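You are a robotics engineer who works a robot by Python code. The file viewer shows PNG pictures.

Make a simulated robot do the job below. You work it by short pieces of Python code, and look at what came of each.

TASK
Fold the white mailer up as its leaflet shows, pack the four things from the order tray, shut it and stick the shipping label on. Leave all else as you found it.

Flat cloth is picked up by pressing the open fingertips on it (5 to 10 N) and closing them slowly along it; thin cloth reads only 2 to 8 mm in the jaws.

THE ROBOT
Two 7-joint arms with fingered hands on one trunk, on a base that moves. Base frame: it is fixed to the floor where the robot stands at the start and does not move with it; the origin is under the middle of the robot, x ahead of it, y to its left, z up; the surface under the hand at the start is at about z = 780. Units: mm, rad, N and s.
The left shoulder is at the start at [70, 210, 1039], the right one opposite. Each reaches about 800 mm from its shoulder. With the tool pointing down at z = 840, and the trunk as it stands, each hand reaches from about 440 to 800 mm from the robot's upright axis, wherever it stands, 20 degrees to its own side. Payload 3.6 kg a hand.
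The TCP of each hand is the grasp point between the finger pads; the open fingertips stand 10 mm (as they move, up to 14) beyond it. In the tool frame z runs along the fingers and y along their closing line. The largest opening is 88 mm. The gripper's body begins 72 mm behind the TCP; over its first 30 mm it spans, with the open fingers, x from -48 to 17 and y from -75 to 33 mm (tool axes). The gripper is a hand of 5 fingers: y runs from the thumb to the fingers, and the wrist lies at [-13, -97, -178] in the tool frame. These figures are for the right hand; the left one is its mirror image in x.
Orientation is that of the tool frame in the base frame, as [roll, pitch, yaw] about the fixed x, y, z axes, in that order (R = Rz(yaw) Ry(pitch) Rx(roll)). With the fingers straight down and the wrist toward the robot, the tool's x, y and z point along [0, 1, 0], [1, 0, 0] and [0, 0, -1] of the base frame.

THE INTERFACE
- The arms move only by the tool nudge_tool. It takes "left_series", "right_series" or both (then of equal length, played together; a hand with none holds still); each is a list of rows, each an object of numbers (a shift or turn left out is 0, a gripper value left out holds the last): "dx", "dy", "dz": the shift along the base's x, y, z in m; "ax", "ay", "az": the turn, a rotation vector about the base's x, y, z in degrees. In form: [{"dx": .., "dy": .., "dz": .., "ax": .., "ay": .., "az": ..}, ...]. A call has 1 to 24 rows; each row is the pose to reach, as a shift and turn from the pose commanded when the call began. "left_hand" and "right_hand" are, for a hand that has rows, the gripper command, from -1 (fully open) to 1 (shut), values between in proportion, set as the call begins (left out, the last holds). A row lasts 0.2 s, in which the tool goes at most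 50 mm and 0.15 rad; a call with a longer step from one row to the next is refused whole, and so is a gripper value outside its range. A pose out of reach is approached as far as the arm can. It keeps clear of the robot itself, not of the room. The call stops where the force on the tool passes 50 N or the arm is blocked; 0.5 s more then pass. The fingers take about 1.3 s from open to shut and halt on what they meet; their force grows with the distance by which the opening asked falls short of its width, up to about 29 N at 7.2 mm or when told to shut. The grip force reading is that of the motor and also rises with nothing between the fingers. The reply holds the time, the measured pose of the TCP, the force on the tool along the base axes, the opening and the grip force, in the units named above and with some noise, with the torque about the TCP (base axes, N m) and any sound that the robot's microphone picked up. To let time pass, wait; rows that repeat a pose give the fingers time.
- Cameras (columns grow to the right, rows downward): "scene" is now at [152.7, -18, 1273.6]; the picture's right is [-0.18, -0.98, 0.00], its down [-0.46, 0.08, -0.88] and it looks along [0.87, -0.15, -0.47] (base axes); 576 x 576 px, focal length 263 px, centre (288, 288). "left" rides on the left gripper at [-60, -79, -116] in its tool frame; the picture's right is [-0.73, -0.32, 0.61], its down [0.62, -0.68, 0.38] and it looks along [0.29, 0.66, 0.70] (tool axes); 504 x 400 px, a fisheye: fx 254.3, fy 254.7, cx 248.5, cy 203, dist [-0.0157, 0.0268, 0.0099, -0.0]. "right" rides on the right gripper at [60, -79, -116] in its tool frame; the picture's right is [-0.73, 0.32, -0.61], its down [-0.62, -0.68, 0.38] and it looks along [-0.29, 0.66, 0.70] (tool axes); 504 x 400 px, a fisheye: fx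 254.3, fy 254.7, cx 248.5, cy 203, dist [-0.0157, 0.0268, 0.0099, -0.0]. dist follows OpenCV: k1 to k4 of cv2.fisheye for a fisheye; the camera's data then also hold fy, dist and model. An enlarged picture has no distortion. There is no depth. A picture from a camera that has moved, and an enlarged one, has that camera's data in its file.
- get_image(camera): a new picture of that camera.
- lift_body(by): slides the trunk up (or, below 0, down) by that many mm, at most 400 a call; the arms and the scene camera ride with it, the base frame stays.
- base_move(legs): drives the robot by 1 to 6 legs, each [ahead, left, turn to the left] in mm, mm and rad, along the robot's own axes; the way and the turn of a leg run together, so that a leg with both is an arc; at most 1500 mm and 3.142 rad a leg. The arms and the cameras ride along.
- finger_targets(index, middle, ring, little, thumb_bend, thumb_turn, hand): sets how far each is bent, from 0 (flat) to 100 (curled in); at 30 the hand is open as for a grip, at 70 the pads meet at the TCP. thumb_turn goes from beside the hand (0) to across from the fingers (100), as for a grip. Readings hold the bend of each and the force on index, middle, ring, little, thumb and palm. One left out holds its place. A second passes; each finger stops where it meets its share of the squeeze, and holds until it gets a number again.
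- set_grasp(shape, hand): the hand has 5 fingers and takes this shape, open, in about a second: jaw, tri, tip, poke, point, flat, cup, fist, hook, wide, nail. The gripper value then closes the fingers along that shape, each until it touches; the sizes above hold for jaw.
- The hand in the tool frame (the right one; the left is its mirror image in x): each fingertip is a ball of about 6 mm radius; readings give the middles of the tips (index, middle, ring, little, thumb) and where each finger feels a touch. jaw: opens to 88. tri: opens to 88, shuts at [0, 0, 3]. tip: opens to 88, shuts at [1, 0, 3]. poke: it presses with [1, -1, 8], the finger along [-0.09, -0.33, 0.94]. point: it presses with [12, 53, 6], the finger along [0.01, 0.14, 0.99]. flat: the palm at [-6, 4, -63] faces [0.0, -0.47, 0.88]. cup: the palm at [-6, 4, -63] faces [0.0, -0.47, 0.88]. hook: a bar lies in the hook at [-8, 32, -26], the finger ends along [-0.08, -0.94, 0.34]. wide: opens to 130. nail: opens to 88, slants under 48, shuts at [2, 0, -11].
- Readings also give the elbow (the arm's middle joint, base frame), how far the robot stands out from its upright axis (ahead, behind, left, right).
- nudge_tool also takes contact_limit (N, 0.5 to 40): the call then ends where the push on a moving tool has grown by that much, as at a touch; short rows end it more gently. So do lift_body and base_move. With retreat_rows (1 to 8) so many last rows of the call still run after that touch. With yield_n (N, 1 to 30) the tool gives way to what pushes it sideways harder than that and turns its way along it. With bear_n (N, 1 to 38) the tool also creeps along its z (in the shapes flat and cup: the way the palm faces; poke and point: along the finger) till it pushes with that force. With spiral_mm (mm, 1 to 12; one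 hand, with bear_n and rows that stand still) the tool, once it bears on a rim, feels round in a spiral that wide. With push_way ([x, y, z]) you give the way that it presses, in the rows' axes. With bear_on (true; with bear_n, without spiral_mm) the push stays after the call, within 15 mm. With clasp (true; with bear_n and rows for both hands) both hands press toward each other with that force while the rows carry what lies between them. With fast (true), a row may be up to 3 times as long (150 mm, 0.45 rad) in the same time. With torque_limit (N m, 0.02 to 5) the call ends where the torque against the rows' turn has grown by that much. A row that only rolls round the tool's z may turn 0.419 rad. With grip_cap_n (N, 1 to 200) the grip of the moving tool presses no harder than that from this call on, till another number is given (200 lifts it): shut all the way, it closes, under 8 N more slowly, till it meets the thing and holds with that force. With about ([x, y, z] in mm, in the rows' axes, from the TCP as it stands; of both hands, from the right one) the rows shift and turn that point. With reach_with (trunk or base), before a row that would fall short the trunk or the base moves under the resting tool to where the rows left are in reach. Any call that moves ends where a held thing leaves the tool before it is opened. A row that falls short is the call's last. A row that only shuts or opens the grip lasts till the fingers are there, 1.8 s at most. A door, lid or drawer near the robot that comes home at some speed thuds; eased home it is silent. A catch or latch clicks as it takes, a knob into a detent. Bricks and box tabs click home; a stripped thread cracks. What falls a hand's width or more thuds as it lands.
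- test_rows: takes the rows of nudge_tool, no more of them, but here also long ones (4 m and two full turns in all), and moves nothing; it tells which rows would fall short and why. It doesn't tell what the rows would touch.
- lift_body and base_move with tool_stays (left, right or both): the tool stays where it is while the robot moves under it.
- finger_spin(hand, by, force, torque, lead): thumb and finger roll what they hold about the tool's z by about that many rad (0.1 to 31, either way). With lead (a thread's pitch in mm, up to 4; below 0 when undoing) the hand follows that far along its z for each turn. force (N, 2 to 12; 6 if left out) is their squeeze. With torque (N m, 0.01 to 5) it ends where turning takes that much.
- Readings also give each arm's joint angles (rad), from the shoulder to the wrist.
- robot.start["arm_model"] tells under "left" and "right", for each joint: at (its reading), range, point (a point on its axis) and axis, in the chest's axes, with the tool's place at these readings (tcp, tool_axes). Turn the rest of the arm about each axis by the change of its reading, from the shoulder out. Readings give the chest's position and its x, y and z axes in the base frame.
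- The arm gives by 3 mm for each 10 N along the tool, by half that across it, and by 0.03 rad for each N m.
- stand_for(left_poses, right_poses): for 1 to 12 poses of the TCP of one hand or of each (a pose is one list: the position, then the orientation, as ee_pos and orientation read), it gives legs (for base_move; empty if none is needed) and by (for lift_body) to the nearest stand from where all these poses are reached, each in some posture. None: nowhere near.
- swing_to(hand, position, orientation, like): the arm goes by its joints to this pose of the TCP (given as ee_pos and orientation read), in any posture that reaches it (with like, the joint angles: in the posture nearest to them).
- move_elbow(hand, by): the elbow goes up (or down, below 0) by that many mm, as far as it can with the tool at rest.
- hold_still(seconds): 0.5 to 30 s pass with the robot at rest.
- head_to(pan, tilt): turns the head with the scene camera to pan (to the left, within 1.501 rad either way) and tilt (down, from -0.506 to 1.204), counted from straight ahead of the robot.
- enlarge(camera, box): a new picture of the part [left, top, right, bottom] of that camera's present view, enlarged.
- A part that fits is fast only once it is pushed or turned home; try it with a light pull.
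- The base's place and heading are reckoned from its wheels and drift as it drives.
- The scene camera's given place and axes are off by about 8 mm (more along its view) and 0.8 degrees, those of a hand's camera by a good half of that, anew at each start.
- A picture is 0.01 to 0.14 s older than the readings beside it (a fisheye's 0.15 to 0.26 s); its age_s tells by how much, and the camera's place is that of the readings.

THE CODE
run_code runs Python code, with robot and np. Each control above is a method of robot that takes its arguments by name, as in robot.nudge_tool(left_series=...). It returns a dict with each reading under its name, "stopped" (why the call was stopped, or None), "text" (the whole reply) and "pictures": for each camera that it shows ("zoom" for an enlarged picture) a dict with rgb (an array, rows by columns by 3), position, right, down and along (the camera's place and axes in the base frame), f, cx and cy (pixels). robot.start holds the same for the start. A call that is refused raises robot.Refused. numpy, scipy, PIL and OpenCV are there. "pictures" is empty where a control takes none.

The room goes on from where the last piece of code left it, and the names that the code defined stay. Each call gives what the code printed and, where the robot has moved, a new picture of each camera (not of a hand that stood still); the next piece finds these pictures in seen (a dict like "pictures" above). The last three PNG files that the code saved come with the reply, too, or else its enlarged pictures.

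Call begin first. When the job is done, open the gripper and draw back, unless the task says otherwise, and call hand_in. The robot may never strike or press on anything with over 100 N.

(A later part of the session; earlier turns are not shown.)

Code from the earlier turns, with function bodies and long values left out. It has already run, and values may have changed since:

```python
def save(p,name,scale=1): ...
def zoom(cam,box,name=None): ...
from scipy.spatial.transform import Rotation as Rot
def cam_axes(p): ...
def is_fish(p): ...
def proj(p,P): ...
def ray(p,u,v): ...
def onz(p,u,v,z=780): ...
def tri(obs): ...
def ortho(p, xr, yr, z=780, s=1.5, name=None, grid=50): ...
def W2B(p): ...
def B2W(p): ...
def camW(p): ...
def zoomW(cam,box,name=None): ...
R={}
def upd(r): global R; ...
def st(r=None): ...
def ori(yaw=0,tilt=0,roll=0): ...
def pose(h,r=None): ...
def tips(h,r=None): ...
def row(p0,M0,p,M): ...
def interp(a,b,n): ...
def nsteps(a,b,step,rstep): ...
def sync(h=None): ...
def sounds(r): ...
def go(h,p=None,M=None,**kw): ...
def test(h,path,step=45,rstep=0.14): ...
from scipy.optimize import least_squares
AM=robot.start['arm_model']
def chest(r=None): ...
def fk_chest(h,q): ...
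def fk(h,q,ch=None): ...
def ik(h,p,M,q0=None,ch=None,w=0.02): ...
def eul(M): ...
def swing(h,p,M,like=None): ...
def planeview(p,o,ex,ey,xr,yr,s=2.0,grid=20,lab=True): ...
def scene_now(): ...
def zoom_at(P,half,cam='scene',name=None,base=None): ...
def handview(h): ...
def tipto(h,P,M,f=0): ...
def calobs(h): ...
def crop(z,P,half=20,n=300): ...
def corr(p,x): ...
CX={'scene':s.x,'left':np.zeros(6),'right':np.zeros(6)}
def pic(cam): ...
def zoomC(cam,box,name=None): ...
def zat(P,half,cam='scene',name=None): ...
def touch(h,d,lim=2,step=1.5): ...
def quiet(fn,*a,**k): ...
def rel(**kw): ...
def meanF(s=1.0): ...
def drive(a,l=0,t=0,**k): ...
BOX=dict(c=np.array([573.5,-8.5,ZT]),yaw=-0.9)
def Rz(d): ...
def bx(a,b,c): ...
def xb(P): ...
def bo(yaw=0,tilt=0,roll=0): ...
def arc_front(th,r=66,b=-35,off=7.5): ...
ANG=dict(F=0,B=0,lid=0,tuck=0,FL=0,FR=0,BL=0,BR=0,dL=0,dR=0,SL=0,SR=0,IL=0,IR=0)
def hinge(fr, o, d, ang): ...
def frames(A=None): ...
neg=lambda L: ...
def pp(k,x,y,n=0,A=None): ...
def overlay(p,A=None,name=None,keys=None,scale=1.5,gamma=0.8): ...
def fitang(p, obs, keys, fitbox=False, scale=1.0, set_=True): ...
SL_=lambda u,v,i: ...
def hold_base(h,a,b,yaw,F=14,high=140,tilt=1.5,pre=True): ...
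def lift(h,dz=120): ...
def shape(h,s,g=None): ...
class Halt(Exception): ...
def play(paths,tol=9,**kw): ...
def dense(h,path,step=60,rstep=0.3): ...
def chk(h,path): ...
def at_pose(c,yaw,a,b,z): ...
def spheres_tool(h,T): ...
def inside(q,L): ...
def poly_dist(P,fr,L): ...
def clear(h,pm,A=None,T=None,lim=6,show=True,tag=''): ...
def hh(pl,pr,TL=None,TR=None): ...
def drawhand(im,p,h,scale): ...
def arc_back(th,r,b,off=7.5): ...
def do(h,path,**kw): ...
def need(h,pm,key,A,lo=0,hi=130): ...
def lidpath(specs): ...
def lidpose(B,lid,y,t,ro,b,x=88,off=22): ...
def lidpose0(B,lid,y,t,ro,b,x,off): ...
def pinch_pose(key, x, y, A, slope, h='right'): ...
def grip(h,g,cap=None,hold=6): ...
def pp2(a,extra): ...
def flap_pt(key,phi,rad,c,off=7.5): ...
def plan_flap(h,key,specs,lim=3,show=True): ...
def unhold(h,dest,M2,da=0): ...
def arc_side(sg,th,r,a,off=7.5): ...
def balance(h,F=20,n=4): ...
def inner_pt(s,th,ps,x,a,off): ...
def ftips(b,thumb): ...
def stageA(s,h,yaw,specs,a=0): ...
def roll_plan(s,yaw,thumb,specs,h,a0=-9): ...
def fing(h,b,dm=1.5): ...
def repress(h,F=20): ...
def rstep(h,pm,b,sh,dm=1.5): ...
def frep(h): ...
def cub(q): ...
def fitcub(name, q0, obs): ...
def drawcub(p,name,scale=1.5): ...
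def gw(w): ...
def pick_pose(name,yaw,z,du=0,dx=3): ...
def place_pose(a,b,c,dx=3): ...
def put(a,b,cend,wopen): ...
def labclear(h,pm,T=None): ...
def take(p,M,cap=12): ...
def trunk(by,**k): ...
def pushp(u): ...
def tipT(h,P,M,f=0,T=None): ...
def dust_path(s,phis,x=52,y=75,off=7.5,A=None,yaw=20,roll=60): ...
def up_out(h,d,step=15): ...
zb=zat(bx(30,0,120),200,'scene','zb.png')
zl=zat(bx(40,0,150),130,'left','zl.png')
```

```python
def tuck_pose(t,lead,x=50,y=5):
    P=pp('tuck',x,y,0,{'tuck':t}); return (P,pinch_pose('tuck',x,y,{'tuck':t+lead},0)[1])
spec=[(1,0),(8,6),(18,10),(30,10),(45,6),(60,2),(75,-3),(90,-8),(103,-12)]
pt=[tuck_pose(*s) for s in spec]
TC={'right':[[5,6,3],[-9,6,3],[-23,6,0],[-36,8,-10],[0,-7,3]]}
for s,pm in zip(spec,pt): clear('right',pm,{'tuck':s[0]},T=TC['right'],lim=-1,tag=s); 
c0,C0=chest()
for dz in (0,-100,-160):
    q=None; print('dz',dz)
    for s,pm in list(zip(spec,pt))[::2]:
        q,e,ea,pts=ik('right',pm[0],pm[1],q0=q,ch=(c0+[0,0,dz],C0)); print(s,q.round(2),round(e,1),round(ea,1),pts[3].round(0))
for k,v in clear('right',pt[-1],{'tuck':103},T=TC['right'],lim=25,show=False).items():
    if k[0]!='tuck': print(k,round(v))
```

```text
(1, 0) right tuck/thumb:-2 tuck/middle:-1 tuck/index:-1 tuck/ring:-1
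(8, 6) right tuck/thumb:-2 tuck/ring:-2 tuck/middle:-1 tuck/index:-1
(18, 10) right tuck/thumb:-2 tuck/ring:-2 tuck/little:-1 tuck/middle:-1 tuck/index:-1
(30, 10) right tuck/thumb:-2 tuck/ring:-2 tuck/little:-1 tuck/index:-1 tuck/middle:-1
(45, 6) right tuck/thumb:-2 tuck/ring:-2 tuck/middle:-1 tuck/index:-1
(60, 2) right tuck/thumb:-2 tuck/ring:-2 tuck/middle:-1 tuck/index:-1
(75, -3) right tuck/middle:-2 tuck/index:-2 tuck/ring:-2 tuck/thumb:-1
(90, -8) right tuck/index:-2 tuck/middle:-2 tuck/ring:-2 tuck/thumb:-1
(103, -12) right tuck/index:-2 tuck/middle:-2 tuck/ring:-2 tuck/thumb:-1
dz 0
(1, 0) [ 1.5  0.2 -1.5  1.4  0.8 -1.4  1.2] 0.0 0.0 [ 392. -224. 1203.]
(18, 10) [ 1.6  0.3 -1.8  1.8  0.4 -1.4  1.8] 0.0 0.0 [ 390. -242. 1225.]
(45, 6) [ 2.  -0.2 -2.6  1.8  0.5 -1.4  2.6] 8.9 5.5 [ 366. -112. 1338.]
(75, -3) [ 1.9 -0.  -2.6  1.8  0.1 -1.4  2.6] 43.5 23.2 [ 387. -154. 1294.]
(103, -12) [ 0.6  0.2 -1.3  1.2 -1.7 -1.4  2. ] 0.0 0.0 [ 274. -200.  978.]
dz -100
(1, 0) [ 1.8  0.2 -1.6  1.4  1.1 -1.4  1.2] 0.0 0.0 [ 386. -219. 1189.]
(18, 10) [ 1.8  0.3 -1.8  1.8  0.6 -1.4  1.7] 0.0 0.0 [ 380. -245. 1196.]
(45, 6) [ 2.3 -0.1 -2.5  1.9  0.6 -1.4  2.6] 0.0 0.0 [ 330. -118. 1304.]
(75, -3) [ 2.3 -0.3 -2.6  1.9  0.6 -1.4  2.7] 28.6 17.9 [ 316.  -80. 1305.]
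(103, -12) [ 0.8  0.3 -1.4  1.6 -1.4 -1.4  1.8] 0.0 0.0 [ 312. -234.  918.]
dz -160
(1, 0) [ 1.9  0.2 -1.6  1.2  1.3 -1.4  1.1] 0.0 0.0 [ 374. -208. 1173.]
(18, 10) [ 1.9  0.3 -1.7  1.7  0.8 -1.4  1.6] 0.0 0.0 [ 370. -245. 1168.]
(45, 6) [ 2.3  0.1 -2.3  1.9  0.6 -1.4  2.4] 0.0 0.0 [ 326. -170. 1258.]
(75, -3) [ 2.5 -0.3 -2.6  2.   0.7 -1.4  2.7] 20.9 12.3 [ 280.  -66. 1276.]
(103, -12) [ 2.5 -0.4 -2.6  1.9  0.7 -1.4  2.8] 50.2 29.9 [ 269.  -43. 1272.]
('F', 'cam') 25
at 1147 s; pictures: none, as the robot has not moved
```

```python
def ikpath(h,path,d=(0,0,0),q0=None,jl=1.33):
    c0,C0=chest(); ch=(c0+np.asarray(d,float),C0); rg=np.array(AM[h]['range']).copy(); rg[5]=[-jl,jl]; rg[3,1]-=0.05
    q=np.array(R[h+'_joint angles'] if q0 is None else q0,float); out=[]
    for p,M in path:
        qq=q.copy()
        def f(q):
            a,B,_=fk(h,q,ch); return np.r_[(a-p)/100,Rot.from_matrix(B@M.T).as_rotvec()*2,0.02*(q-qq)]
        s=least_squares(f,np.clip(q,rg[:,0]+1e-3,rg[:,1]-1e-3),bounds=(rg[:,0],rg[:,1])); q=s.x
        a,B,pts=fk(h,q,ch); out.append((q,np.linalg.norm(a-p),np.degrees(np.linalg.norm(Rot.from_matrix(B@M.T).as_rotvec())),pts[3]))
    return out
for y in (5,-40):
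  pt=[tuck_pose(*s,y=y) for s in spec]
  for d in [(0,0,-100),(-50,0,-100),(-50,80,-100),(0,80,-100),(0,120,-100),(-50,120,-100),(-50,80,-180),(-50,120,-50)]:
    o=ikpath('right',pt[::-1],d,q0=[0.8,0.3,-1.4,1.6,-1.4,-1.2,1.8])[::-1]
    print(y,d,'err',[round(x[1]) for x in o],'j5',[round(x[0][4],1) for x in o],'elb0',o[0][3].round(0),o[-1][3].round(0))
```

```text
5 (0, 0, -100) err [52, 30, 9, 0, 0, 0, 0, 0, 0] j5 [np.float64(-0.4), np.float64(-0.5), np.float64(-0.6), np.float64(-0.6), np.float64(-0.6), np.float64(-0.8), np.float64(-1.0), np.float64(-1.3), np.float64(-1.5)] elb0 [307. -52. 946.] [ 297. -229.  902.]
5 (-50, 0, -100) err [25, 23, 2, 0, 0, 0, 0, 0, 0] j5 [np.float64(-0.2), np.float64(-0.4), np.float64(-0.5), np.float64(-0.4), np.float64(-0.5), np.float64(-0.7), np.float64(-1.0), np.float64(-1.2), np.float64(-1.4)] elb0 [ 311.  -61. 1206.] [ 272. -213.  925.]
5 (-50, 80, -100) err [39, 23, 1, 0, 0, 0, 0, 0, 0] j5 [np.float64(-1.5), np.float64(-0.4), np.float64(-0.5), np.float64(-0.2), np.float64(-0.3), np.float64(-0.6), np.float64(-0.9), np.float64(-1.2), np.float64(-1.4)] elb0 [ 325.   -3. 1181.] [ 256. -202.  931.]
5 (0, 80, -100) err [51, 29, 9, 0, 0, 0, 0, 0, 0] j5 [np.float64(-0.4), np.float64(-0.5), np.float64(-0.5), np.float64(-0.4), np.float64(-0.4), np.float64(-0.7), np.float64(-0.9), np.float64(-1.2), np.float64(-1.5)] elb0 [299.  23. 933.] [ 283. -221.  918.]
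5 (0, 120, -100) err [51, 29, 9, 0, 0, 0, 0, 0, 0] j5 [np.float64(-0.4), np.float64(-0.4), np.float64(-0.4), np.float64(-0.3), np.float64(-0.3), np.float64(-0.6), np.float64(-0.9), np.float64(-1.2), np.float64(-1.4)] elb0 [301.  61. 934.] [ 272. -213.  930.]
5 (-50, 120, -100) err [0, 0, 0, 0, 0, 0, 0, 0, 0] j5 [np.float64(1.1), np.float64(0.8), np.float64(0.4), np.float64(0.1), np.float64(-0.2), np.float64(-0.6), np.float64(-0.9), np.float64(-1.2), np.float64(-1.4)] elb0 [ 324. -164. 1167.] [ 245. -193.  938.]
5 (-50, 80, -180) err [21, 39, 14, 0, 0, 0, 0, 0, 0] j5 [np.float64(-2.5), np.float64(-0.4), np.float64(-0.5), np.float64(-0.4), np.float64(-0.3), np.float64(-0.4), np.float64(-0.7), np.float64(-1.0), np.float64(-1.3)] elb0 [ 284.    8. 1196.] [ 268. -214.  874.]
5 (-50, 120, -50) err [0, 0, 0, 0, 0, 0, 0, 0, 0] j5 [np.float64(1.0), np.float64(0.6), np.float64(0.3), np.float64(-0.0), np.float64(-0.4), np.float64(-0.7), np.float64(-1.0), np.float64(-1.3), np.float64(-1.5)] elb0 [ 326. -168. 1174.] [ 241. -178.  974.]
-40 (0, 0, -100) err [51, 29, 9, 0, 0, 0, 0, 0, 0] j5 [np.float64(-0.4), np.float64(-0.5), np.float64(-0.5), np.float64(-0.5), np.float64(-0.5), np.float64(-0.7), np.float64(-1.0), np.float64(-1.3), np.float64(-1.5)] elb0 [298. -55. 934.] [ 289. -271.  908.]
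-40 (-50, 0, -100) err [35, 23, 1, 0, 0, 0, 0, 0, 0] j5 [np.float64(-0.4), np.float64(-0.4), np.float64(-0.5), np.float64(-0.3), np.float64(-0.4), np.float64(-0.7), np.float64(-0.9), np.float64(-1.2), np.float64(-1.4)] elb0 [ 320.  -88. 1209.] [ 263. -254.  926.]
-40 (-50, 80, -100) err [0, 0, 0, 0, 0, 0, 0, 0, 0] j5 [np.float64(1.1), np.float64(0.8), np.float64(0.4), np.float64(0.1), np.float64(-0.2), np.float64(-0.6), np.float64(-0.9), np.float64(-1.2), np.float64(-1.4)] elb0 [ 322. -209. 1167.] [ 242. -238.  939.]
-40 (0, 80, -100) err [51, 30, 9, 0, 0, 0, 0, 0, 0] j5 [np.float64(-0.4), np.float64(-0.4), np.float64(-0.4), np.float64(-0.3), np.float64(-0.3), np.float64(-0.6), np.float64(-0.9), np.float64(-1.2), np.float64(-1.4)] elb0 [299.  21. 932.] [ 269. -257.  931.]
-40 (0, 120, -100) err [0, 0, 0, 0, 0, 0, 0, 0, 0] j5 [np.float64(1.2), np.float64(0.9), np.float64(0.5), np.float64(0.2), np.float64(-0.2), np.float64(-0.6), np.float64(-0.9), np.float64(-1.2), np.float64(-1.4)] elb0 [ 338. -228. 1180.] [ 257. -246.  947.]
-40 (-50, 120, -100) err [0, 0, 0, 0, 0, 0, 0, 0, 0] j5 [np.float64(1.1), np.float64(0.8), np.float64(0.4), np.float64(0.1), np.float64(-0.2), np.float64(-0.5), np.float64(-0.9), np.float64(-1.2), np.float64(-1.4)] elb0 [ 312. -195. 1159.] [ 230. -225.  949.]
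-40 (-50, 80, -180) err [0, 0, 0, 0, 0, 0, 0, 0, 0] j5 [np.float64(1.4), np.float64(1.0), np.float64(0.7), np.float64(0.3), np.float64(-0.1), np.float64(-0.4), np.float64(-0.7), np.float64(-1.0), np.float64(-1.3)] elb0 [ 312. -191. 1150.] [ 252. -251.  883.]
-40 (-50, 120, -50) err [0, 0, 0, 0, 0, 0, 0, 0, 0] j5 [np.float64(1.0), np.float64(0.6), np.float64(0.3), np.float64(0.0), np.float64(-0.3), np.float64(-0.7), np.float64(-1.0), np.float64(-1.3), np.float64(-1.5)] elb0 [ 313. -198. 1164.] [ 229. -210.  985.]
at 1147 s; pictures: none, as the robot has not moved
```

```python
do('right',[(np.array([520,-260,1050.]),ori(10,0,20))],step=30)
do('left',[(np.array([570,330,1130.]),ori(-10,0))],step=30,grip={'left':gw(45)})
drive(-50,-105,0); trunk(-70)
upd(robot.head_to(pan=0.18,tilt=0.62)); st()
zb=zat(bx(30,0,140),200,'scene','zb.png'); overlay(zb,ANG,'ov.png',scale=1.5)
```

```text
base W [-27.4 -76. ] 0.34377467707849424 None
chest [-55.1, -59.0, 1156.7] None
t=1156.2 stop=None
 left: W[ 522.7  220.1 1058.6] F[-0.9  1.1  0.5] w=44.6 jaw ff=[0.0, 0.0, 0.0, 0.0, 0.0, 0.1] elb[ 191.2  401.  1152.9]
 right: W[ 468.5 -367.9  983.4] F[ 0.1 -0.4  0.8] w=82.3 jaw ff=[0.0, 0.0, 0.0, 0.0, 0.0, 0.0] elb[ 117.8 -583.3 1140.2]
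at 1156 s; pictures: scene, right, left, zb.png, ov.png
```

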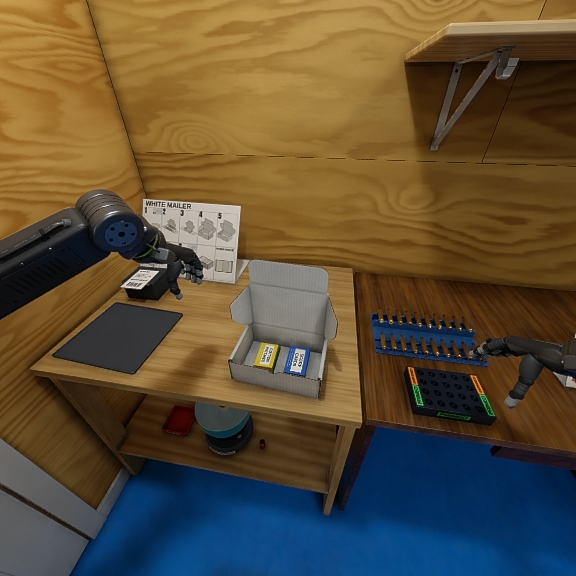

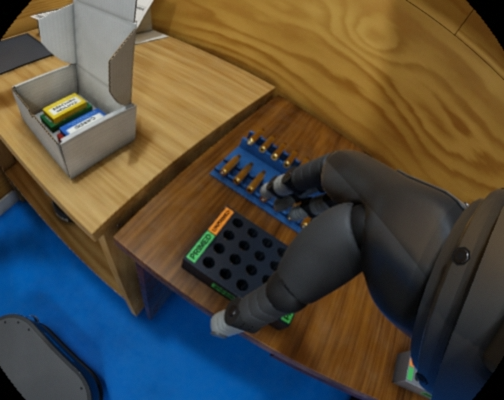

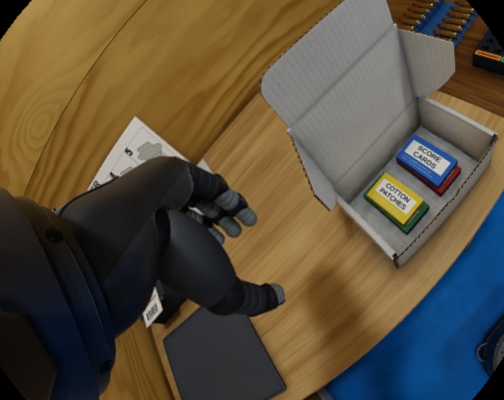

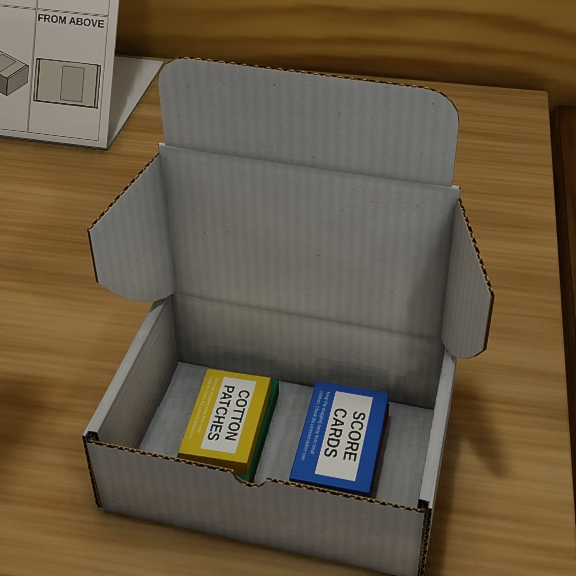

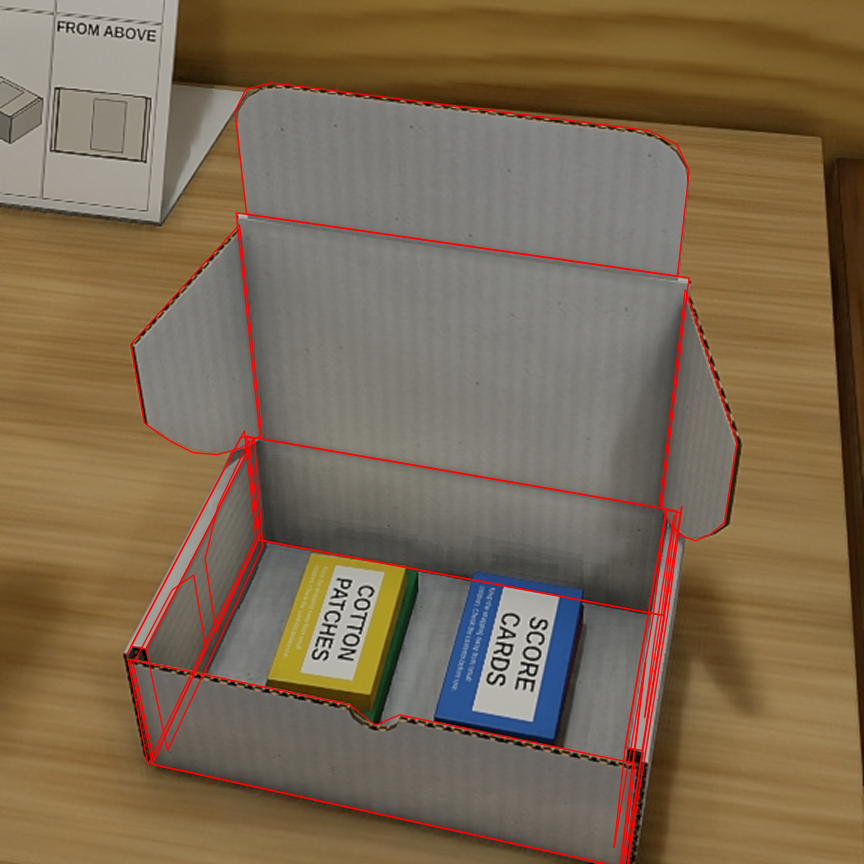

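```python
pt=[tuck_pose(*s,y=10) for s in spec]
do('left',[(pt[0][0]+[-40,60,65],pt[0][1]),(pt[0][0]+[0,0,55],pt[0][1])],step=30); st(); print(R['left_joint angles'])
print(test('left',dense('left',pt,60,0.14)))
```

```text
t=1158.7 stop=None
 left: W[ 638.1   43.1 1105.1] F[0.1 0.6 0. ] w=44.6 jaw ff=[0.1, 0.0, 0.1, 0.1, 0.0, 0.0] elb[ 310.3  249.9 1243.2]
 right: W[ 468.1 -368.2  983.2] F[ 0.  -0.1  0. ] w=82.3 jaw ff=[0.1, 0.0, 0.0, 0.0, 0.1, 0.0] elb[ 115.9 -581.3 1141.3]
[1.883, 0.466, -1.686, 1.265, 1.356, -1.182, 0.806]
every row is in reach
left fingertips at the last pose, as now bent (base frame): [[567.0, -181.0, 1016.0], [572.0, -168.0, 1017.0], [575.0, -154.0, 1017.0], [571.0, -138.0, 1019.0], [569.0, -177.0, 959.0]]
at 1159 s; pictures: scene, left
```

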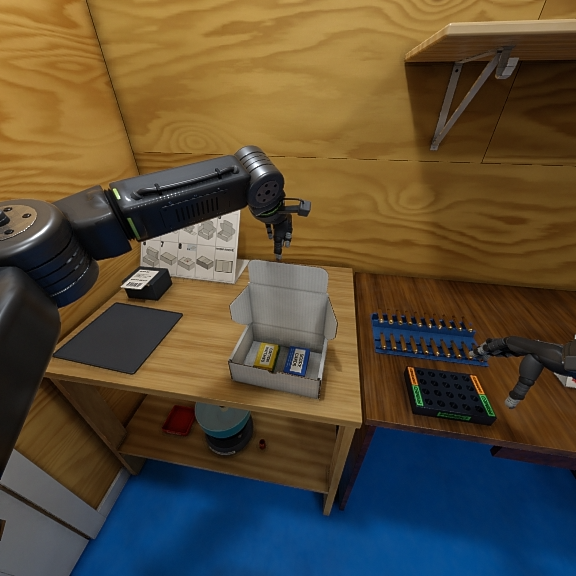

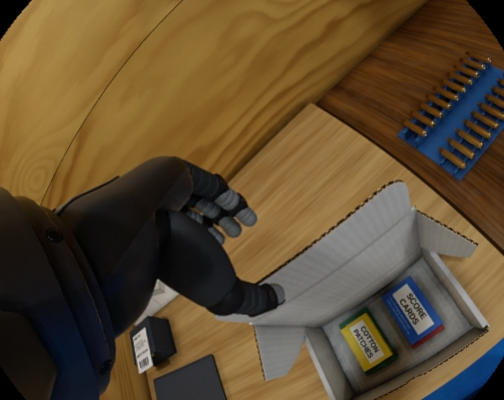

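```python
do('right',[(np.array([530,-230,960.]),ori(10,10,65))],step=30)
play({'left':[pt[0]]},step=8,keep=True,contact_limit=3)
assert not R['stopped']
grip('left',1,cap=25,hold=8); frep('left')
for i in range(1,5):
    play({'left':[pt[i]]},step=3,rstep=0.05,keep=True,contact_limit=12,quiet=True); print(spec[i],B2W(R['left_wrist_force']),R['left_finger forces'],R['left_grip_width'])
    if R['stopped']: break
zb=zat(bx(30,0,140),200,'scene','zb.png'); overlay(zb,dict(ANG,tuck=45),'ov.png',scale=1.5)
zr=zat(bx(40,0,160),150,'right','zr.png')
```

```text
grip left 0.0 24.8 [15.2, 2.9, 4.9, 1.0, 24.2, 0.0]
[0.3 1.7 0.2] [15.2, 2.9, 4.9, 1.0, 24.2, 0.0] [71.0, 72.0, 71.0, 72.0, 68.0, 100.0] [[68.3, 3.9, 268.2], [68.6, 17.9, 271.0], [67.5, 32.2, 270.6], [58.7, 8.5, 268.7]] [[-5.9, -1.9, 2.8], [8.1, -3.7, 1.4], [23.6, -2.8, 0.7], [36.2, -3.8, -10.1], [-0.2, -4.9, 1.7]]
(8, 6) [-0.3 -0.1  2.5] [14.8, 2.7, 5.6, 2.9, 26.0, 0.1] 0.0
(18, 10) [-0.7  2.   5. ] [16.6, 2.6, 5.5, 3.3, 28.0, 0.0] 0.0
(30, 10) [-1.5 -1.   6.9] [16.9, 2.6, 6.5, 1.7, 26.5, 0.1] 0.0
(45, 6) [-1.6 -3.   7.1] [17.1, 4.0, 5.9, 1.8, 25.7, 0.0] 0.0
at 1173 s; pictures: scene, right, left, zb.png, ov.png, zr.png
```

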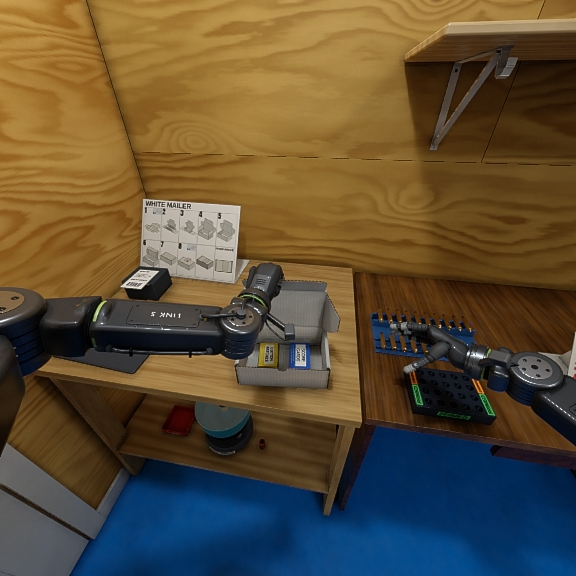

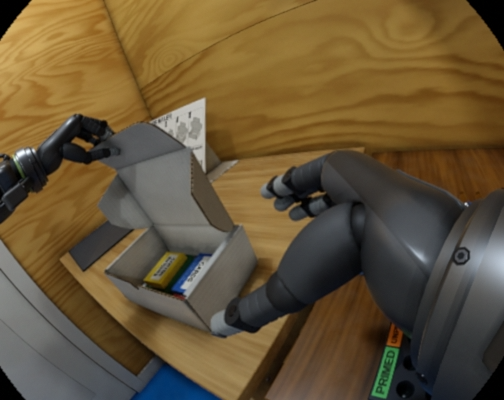

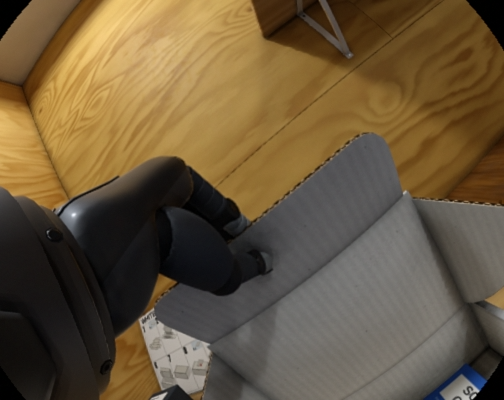

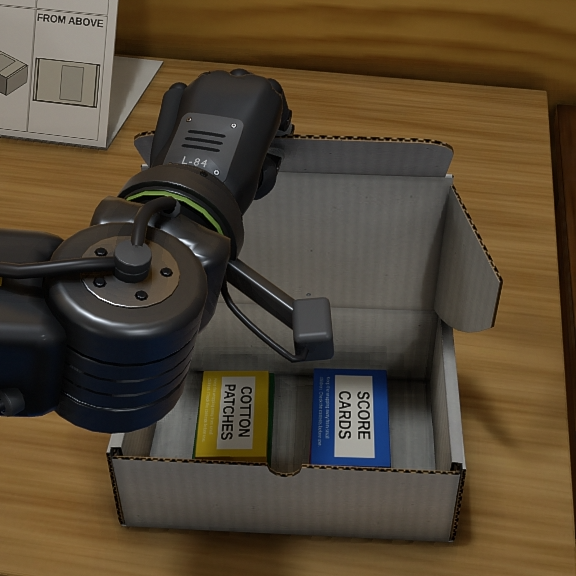

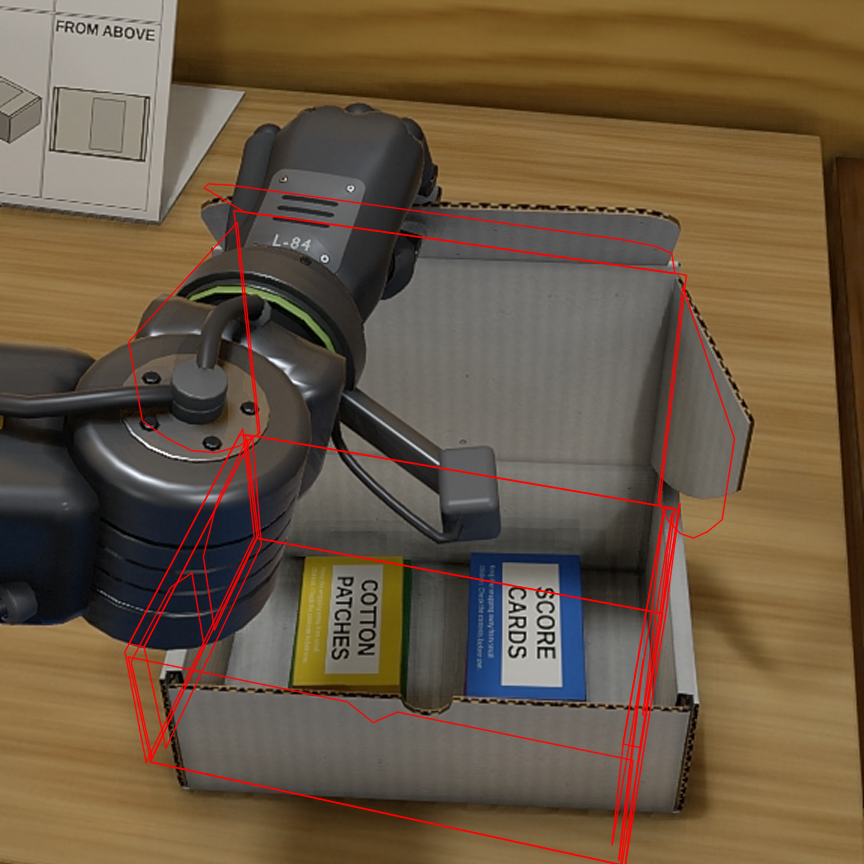

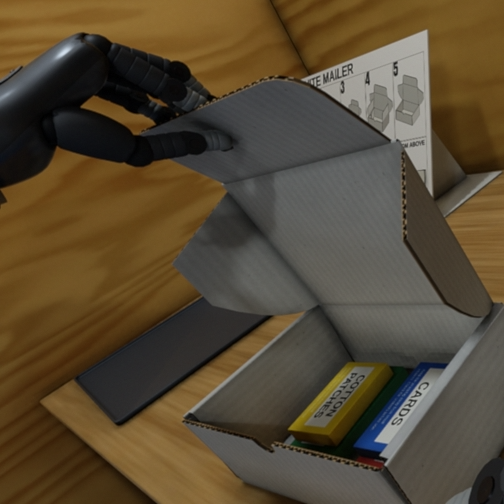

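```python
ANG['B']=88
fitang(zb,[('lid',141.5,-103,453,175),('F',78,-110.5,112,457),('F',78,110.5,462,473),('F',0,110.5,452,540),('F',0,-110.5,124,526),('dR',70,110,501,279),('dR',70,63,493,325),('F',67,0,287,474),('tuck',72,-60,400,139),('tuck',72,80,149,134),('B',78,-60,365,309)],['F','B','lid','dR','tuck'],fitbox=True)
overlay(zb,ANG,'ov.png',scale=1.5); overlay(zr,ANG,'ov2.png',scale=1.5)
def inpanel(k,P):
    O,ex,ey,n=frames()[k]; return np.array([(P-O)@ex,(P-O)@ey,(P-O)@n])
print([inpanel('tuck',t).round(1) for t in tips('left')])
O,ex,ey,n=frames()['tuck']; M=pose('left')[1]; print(np.column_stack([-ey,-n,-ex]).T@M)
```

```text
{'F': 87.6, 'B': 93.4, 'lid': 4.3, 'dR': 62.7, 'tuck': 30.5} {'c': array([580.6,  29.5, 778.8]), 'yaw': np.float64(8.647509363891507)} res [-1.8 -0.4  0.3  1.9 -1.6 -2.3 -2.8 -1.4  1.3  1.9  0.8  0.5 -0.3  0.6 -0.9  0.7 -4.6  0.1  2.9  0.1  6.9 -0.1]
[array([46.5,  5. , -7.1]), array([47.5, 19.9, -6.9]), array([45.6, 35.1, -8. ]), array([54.5, 48.6, -9.4]), array([45.8, 10.4,  2.4])]
[[-1.   0.1  0.2]
 [ 0.2  1.   0.2]
 [ 0.1 -0.2  1. ]]
at 1173 s; pictures: ov.png, ov2.png
```

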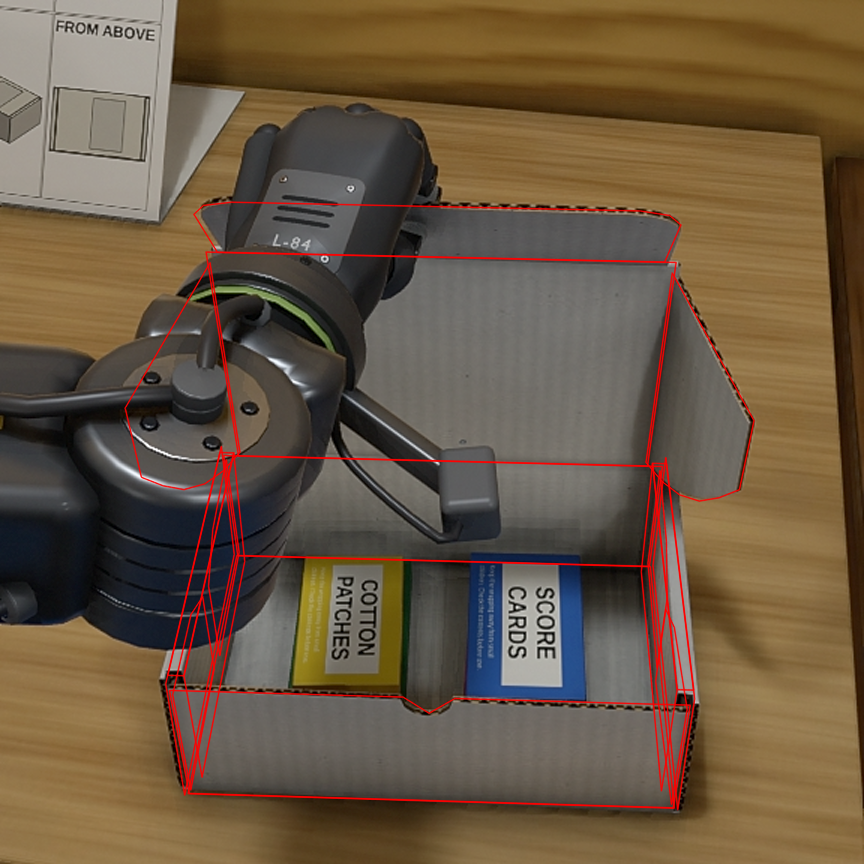

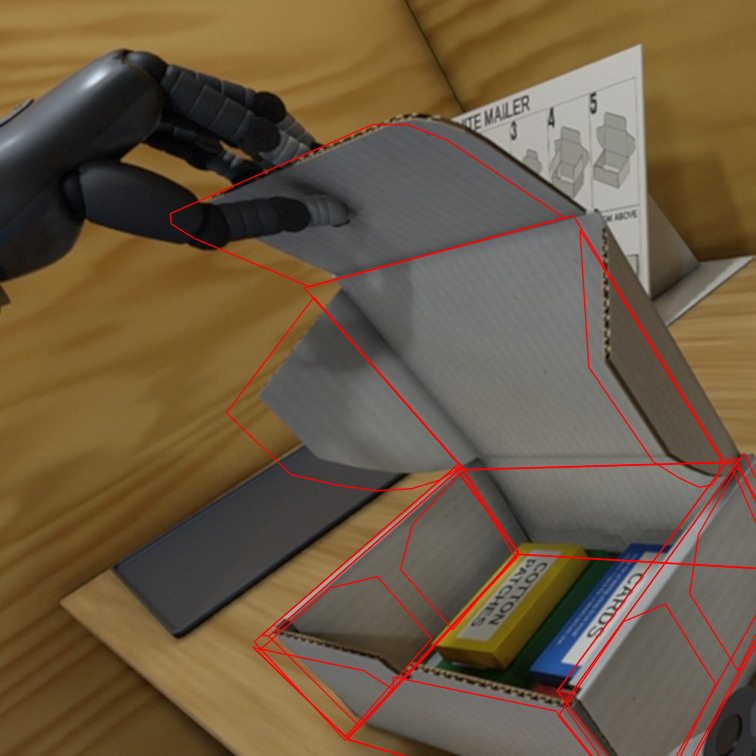

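```python
print(R['left_bend'])
Mc=pose('left')[1]; ax=Rz(BOX['yaw'])@[0,-1,0]   # positive turn folds forward
O,ex,ey,n=frames()['tuck']; tot0=ANG['B']-90+ANG['lid']+ANG['tuck']
lead0=np.degrees(np.arctan2(Mc[:,2]@(-n),Mc[:,2]@(-ex))); print(tot0,lead0, inpanel('tuck',pose('left')[0]))
def tp2(t,lead,psi=4):
    A={'tuck':t,'lid':psi-(ANG['B']-90)}
    return (pp('tuck',49,10,0,A), Rot.from_rotvec(ax*np.radians((t+psi+lead)-(tot0+lead0))).as_matrix()@Mc)
spec2=[(42,8,6),(55,5,4),(66,0,3),(76,-3,2),(88,-7,1),(100,-11,0)]
p2=[tp2(*s) for s in spec2]
for s,pm in zip(spec2,p2): print(s,xb(pm[0]).round(0),pm[1][:,2].round(2))
print(xb(pose('left')[0]).round(0),Mc[:,2].round(2)); print(chk('left',p2))
```

```text
[70.0, 72.0, 72.0, 72.0, 67.0, 100.0]
38.2 12.905326007627187 [49.3 11.6 -5.2]
(42, 8, 6) [ 17.  10. 253.] [ 0.8 -0.  -0.6]
(55, 5, 4) [ 16.  10. 246.] [ 0.9 -0.  -0.4]
(66, 0, 3) [ 15.  10. 238.] [ 0.9 -0.  -0.3]
(76, -3, 2) [ 15.  10. 231.] [ 1.  -0.  -0.3]
(88, -7, 1) [ 17.  10. 222.] [ 1.  -0.  -0.1]
(100, -11, 0) [ 20.  10. 212.] [ 1. -0. -0.]
[ 23.  12. 262.] [ 0.8 -0.  -0.6]
True
at 1173 s; pictures: scene
```

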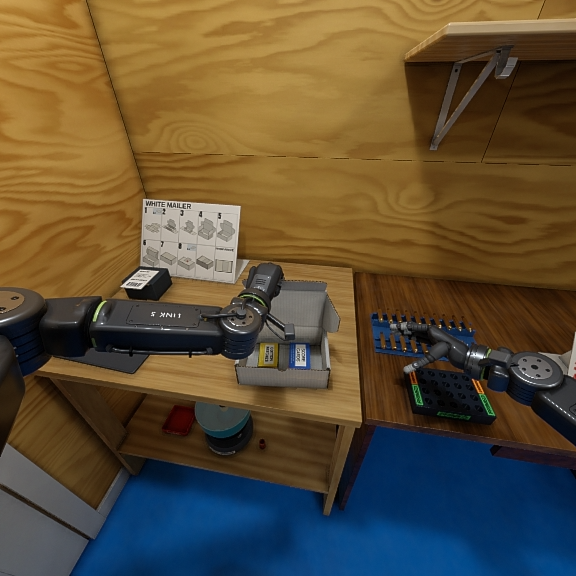

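```python
def tp2(t,lead,psi=4):
    A={'tuck':t,'lid':psi-(ANG['B']-90)}
    return (pp('tuck',49,11,-3.5,A), Rot.from_rotvec(ax*np.radians((t+psi+lead)-(tot0+lead0))).as_matrix()@Mc)
p2=[tp2(*s) for s in spec2]
sync('left')
for i in range(4):
    play({'left':[p2[i]]},step=3,rstep=0.05,keep=True,contact_limit=10,quiet=True); print(spec2[i],B2W(R['left_wrist_force']),R['left_finger forces'],R['left_grip_width'])
    if R['stopped']: break
zb=zat(bx(30,0,140),200,'scene','zb.png'); overlay(zb,dict(ANG,tuck=76,lid=2-(ANG['B']-90)),'ov.png',scale=1.5)
zr=zat(bx(40,0,160),150,'right','zr.png')
```

```text
(42, 8, 6) [-3.3 -2.4  9.1] [16.8, 4.4, 6.0, 1.0, 23.2, 0.0] 0.0
(55, 5, 4) [-2.  -2.2  7.4] [18.3, 4.5, 4.1, 0.1, 21.7, 0.1] 0.0
(66, 0, 3) [-1.4 -2.3  5.9] [18.6, 4.8, 2.6, 0.3, 21.0, 0.0] 0.0
(76, -3, 2) [-1.1 -3.2  6.3] [18.9, 4.9, 2.1, 0.0, 20.7, 0.1] 0.0
at 1178 s; pictures: scene, left, zb.png, ov.png, zr.png
```

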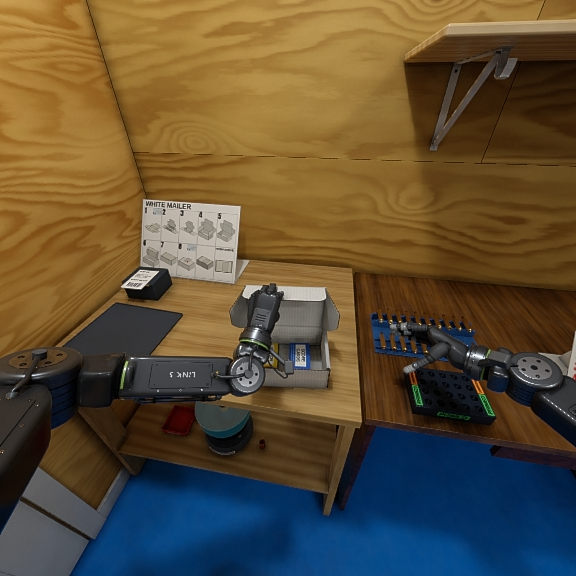

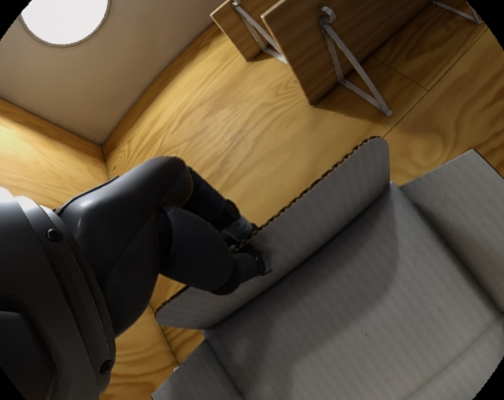

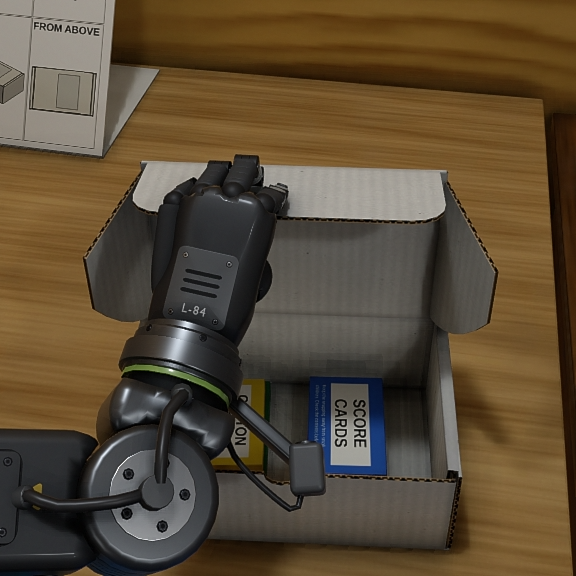

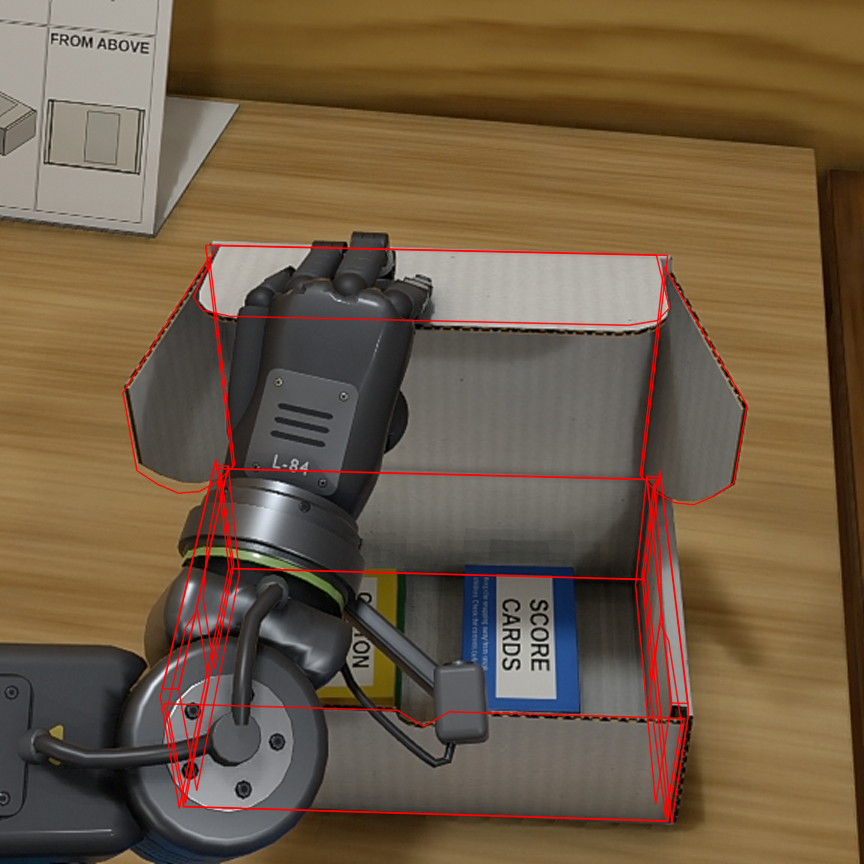

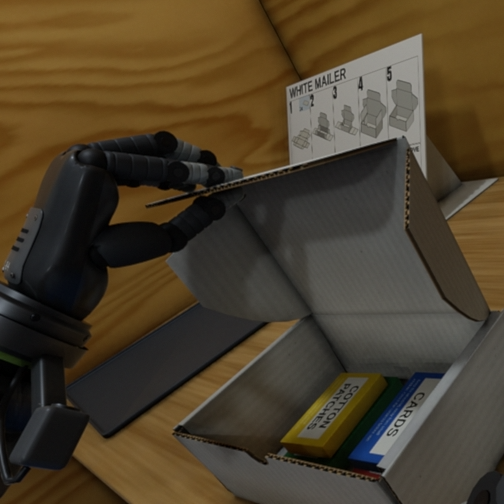

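```python
for i in range(4,6):
    play({'left':[p2[i]]},step=3,rstep=0.05,keep=True,contact_limit=10,quiet=True); print(spec2[i],B2W(R['left_wrist_force']),R['left_finger forces'],R['left_grip_width'])
    if R['stopped']: break
zb=zat(bx(30,0,140),200,'scene','zb.png'); overlay(zb,dict(ANG,tuck=100,lid=0-(ANG['B']-90)),'ov.png',scale=1.5)
zr=zat(bx(40,0,160),150,'right','zr.png')
for s in [(88,-5,1),(78,-2,1),(70,0,1)]:
    play({'left':[tp2(*s)]},step=3,rstep=0.05,keep=True,quiet=True); print(s,meanF(0.5)['left'])
```

```text
(88, -7, 1) [-2.3 -2.6  4.3] [20.3, 5.2, 1.3, 0.0, 21.4, 0.1] 0.0
(100, -11, 0) [-0.8 -2.3  6.3] [20.8, 5.9, 1.7, 0.0, 22.1, 0.0] 0.0
(88, -5, 1) [-0.3 -1.7  2.5]
(78, -2, 1) [ 0.3 -1.6  1.7]
(70, 0, 1) [-0.3 -1.9  0.7]
at 1186 s; pictures: scene, left, zb.png, ov.png, zr.png
```

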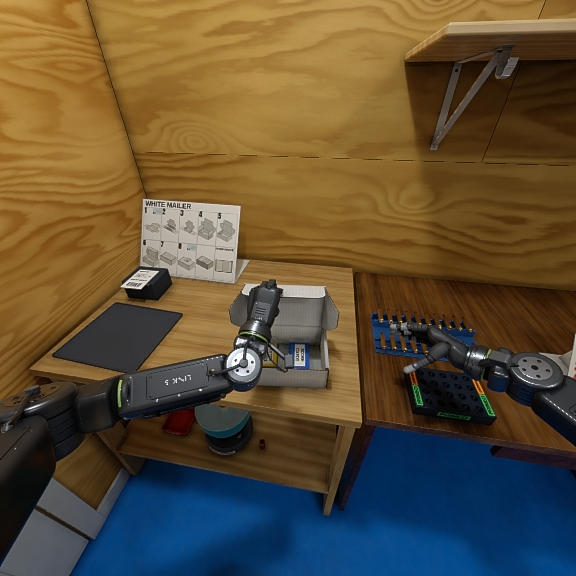

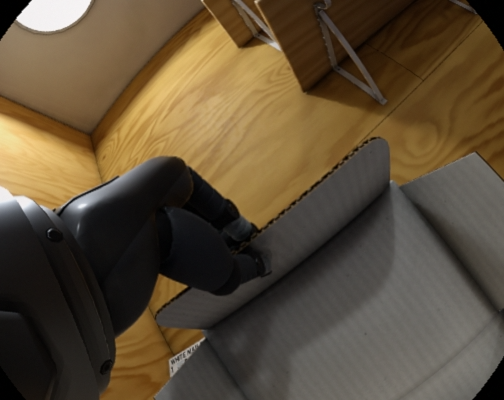

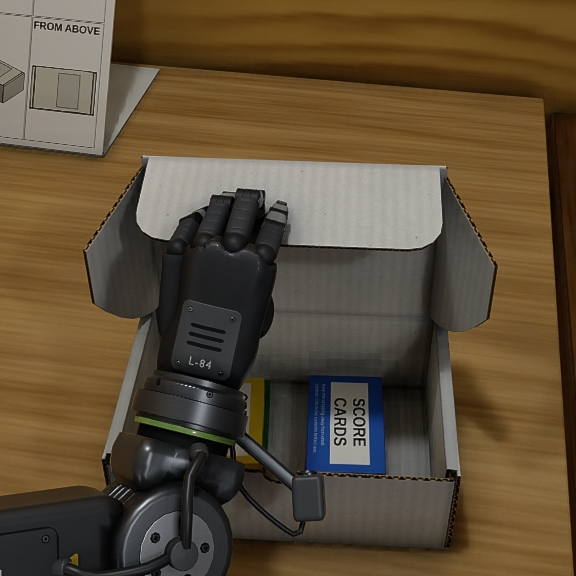

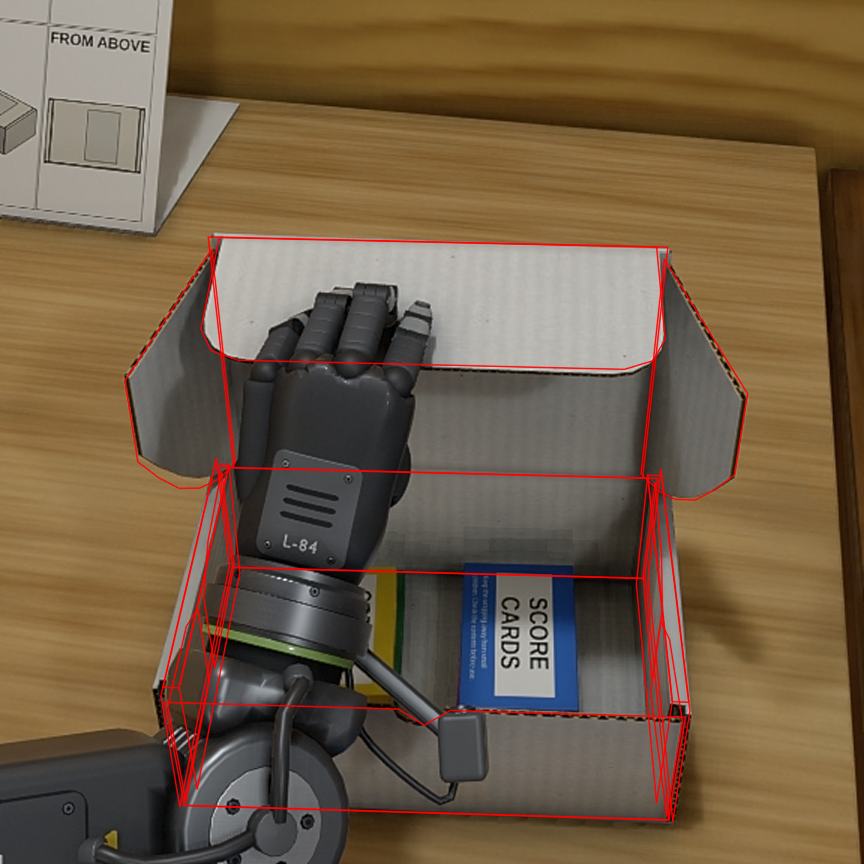

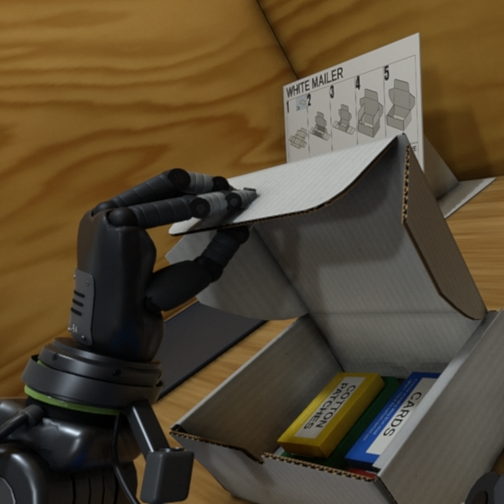

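```python
grip('left',gw(45),cap=200,hold=7); frep('left')
p,M=pose('left')
path=[(p-M[:,2]*55,M),(p-M[:,2]*75+[-10,120,10],Rot.from_rotvec(-ax*np.radians(25)).as_matrix()@M),(np.array([500,300,1000.]),ori(-20,15))]
do('left',path[:1],step=10); do('left',path[1:],step=25); st()
zb=zat(bx(30,0,120),190,'scene','zb.png')
```

```text
grip left 45.4 0.1 [0.0, 0.1, 0.0, 0.1, 0.1, 0.1]
[ 0.5 -0.4  0.7] [0.0, 0.1, 0.0, 0.1, 0.1, 0.1] [49.0, 50.0, 50.0, 49.0, 49.0, 100.0] [[34.9, 5.7, 261.4], [37.1, 18.5, 260.5], [37.0, 32.8, 264.0], [18.2, 17.2, 205.4]] None
t=1195.1 stop=None
 left: W[ 500.6  300.7 1000.1] F[0.9 0.  0.3] w=45.3 jaw ff=[0.0, 0.1, 0.0, 0.0, 0.0, 0.0] elb[  87.8  440.1 1147.3]
 right: W[ 529.5 -227.9  959.3] F[-0.1  0.4 -0.2] w=82.3 jaw ff=[0.0, 0.1, 0.0, 0.0, 0.1, 0.0] elb[ 182.  -528.2 1037.5]
at 1195 s; pictures: scene, left, zb.png
```

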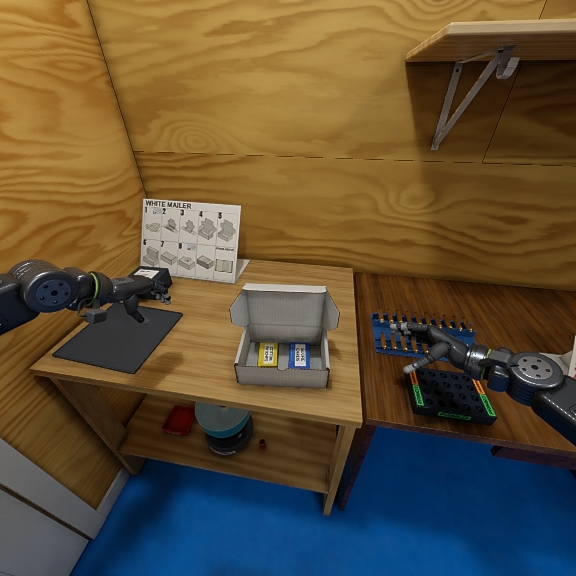

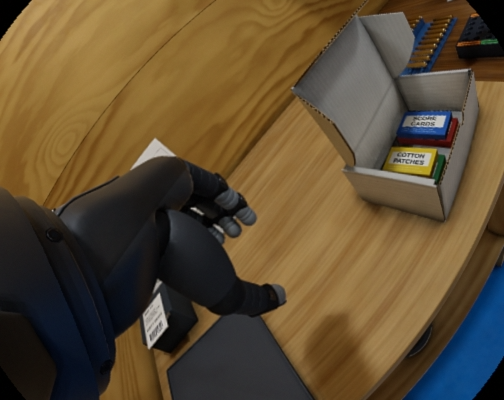

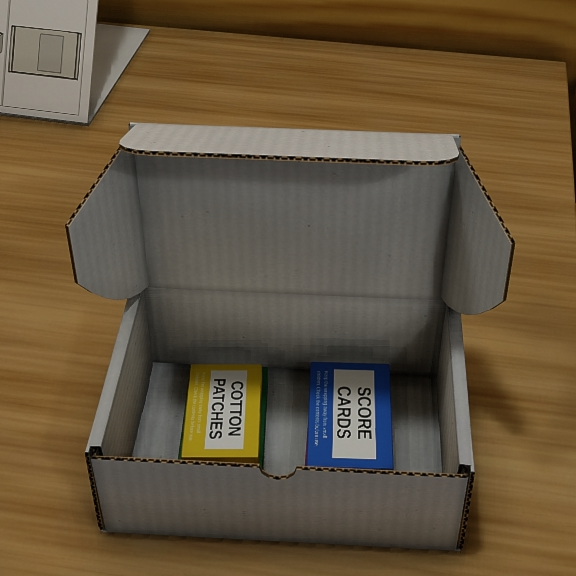

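```python
drive(55,60,0)
upd(robot.head_to(pan=0.06,tilt=0.7))
grip('right',gw(46),cap=200,hold=6); grip('left',gw(46),cap=200,hold=6); print(R['left_fingertips'],R['right_fingertips'])
zb=zat(bx(30,0,120),180,'scene','zb.png'); st()
```

```text
base W [ 20.8 -13.3] 0.0 None
grip right 45.5 0.0 [0.0, 0.0, 0.1, 0.1, 0.1, 0.0]
grip left 45.6 0.1 [0.0, 0.0, 0.0, 0.0, 0.1, 0.0]
[[-4.3, 29.6, 3.1], [8.2, 29.2, 3.0], [22.9, 29.3, -0.1], [35.5, 31.0, -10.3], [-0.1, -29.8, 3.1]] [[4.5, 29.5, 4.2], [-8.8, 29.3, 3.3], [-23.2, 30.6, 1.4], [-36.7, 30.4, -10.6], [0.0, -28.7, 1.9]]
t=1202.5 stop=None
 left: W[555.4 358.7 999.8] F[ 0.1 -0.1  0.1] w=45.6 jaw ff=[0.0, 0.0, 0.0, 0.0, 0.1, 0.0] elb[ 145.2  495.7 1147.6]
 right: W[ 584.3 -170.4  959.5] F[-0.4 -0.5  0.6] w=45.5 jaw ff=[0.2, 0.0, 0.0, 0.0, 0.0, 0.0] elb[ 238.6 -471.4 1038.1]
at 1203 s; pictures: scene, right, left, zb.png
```

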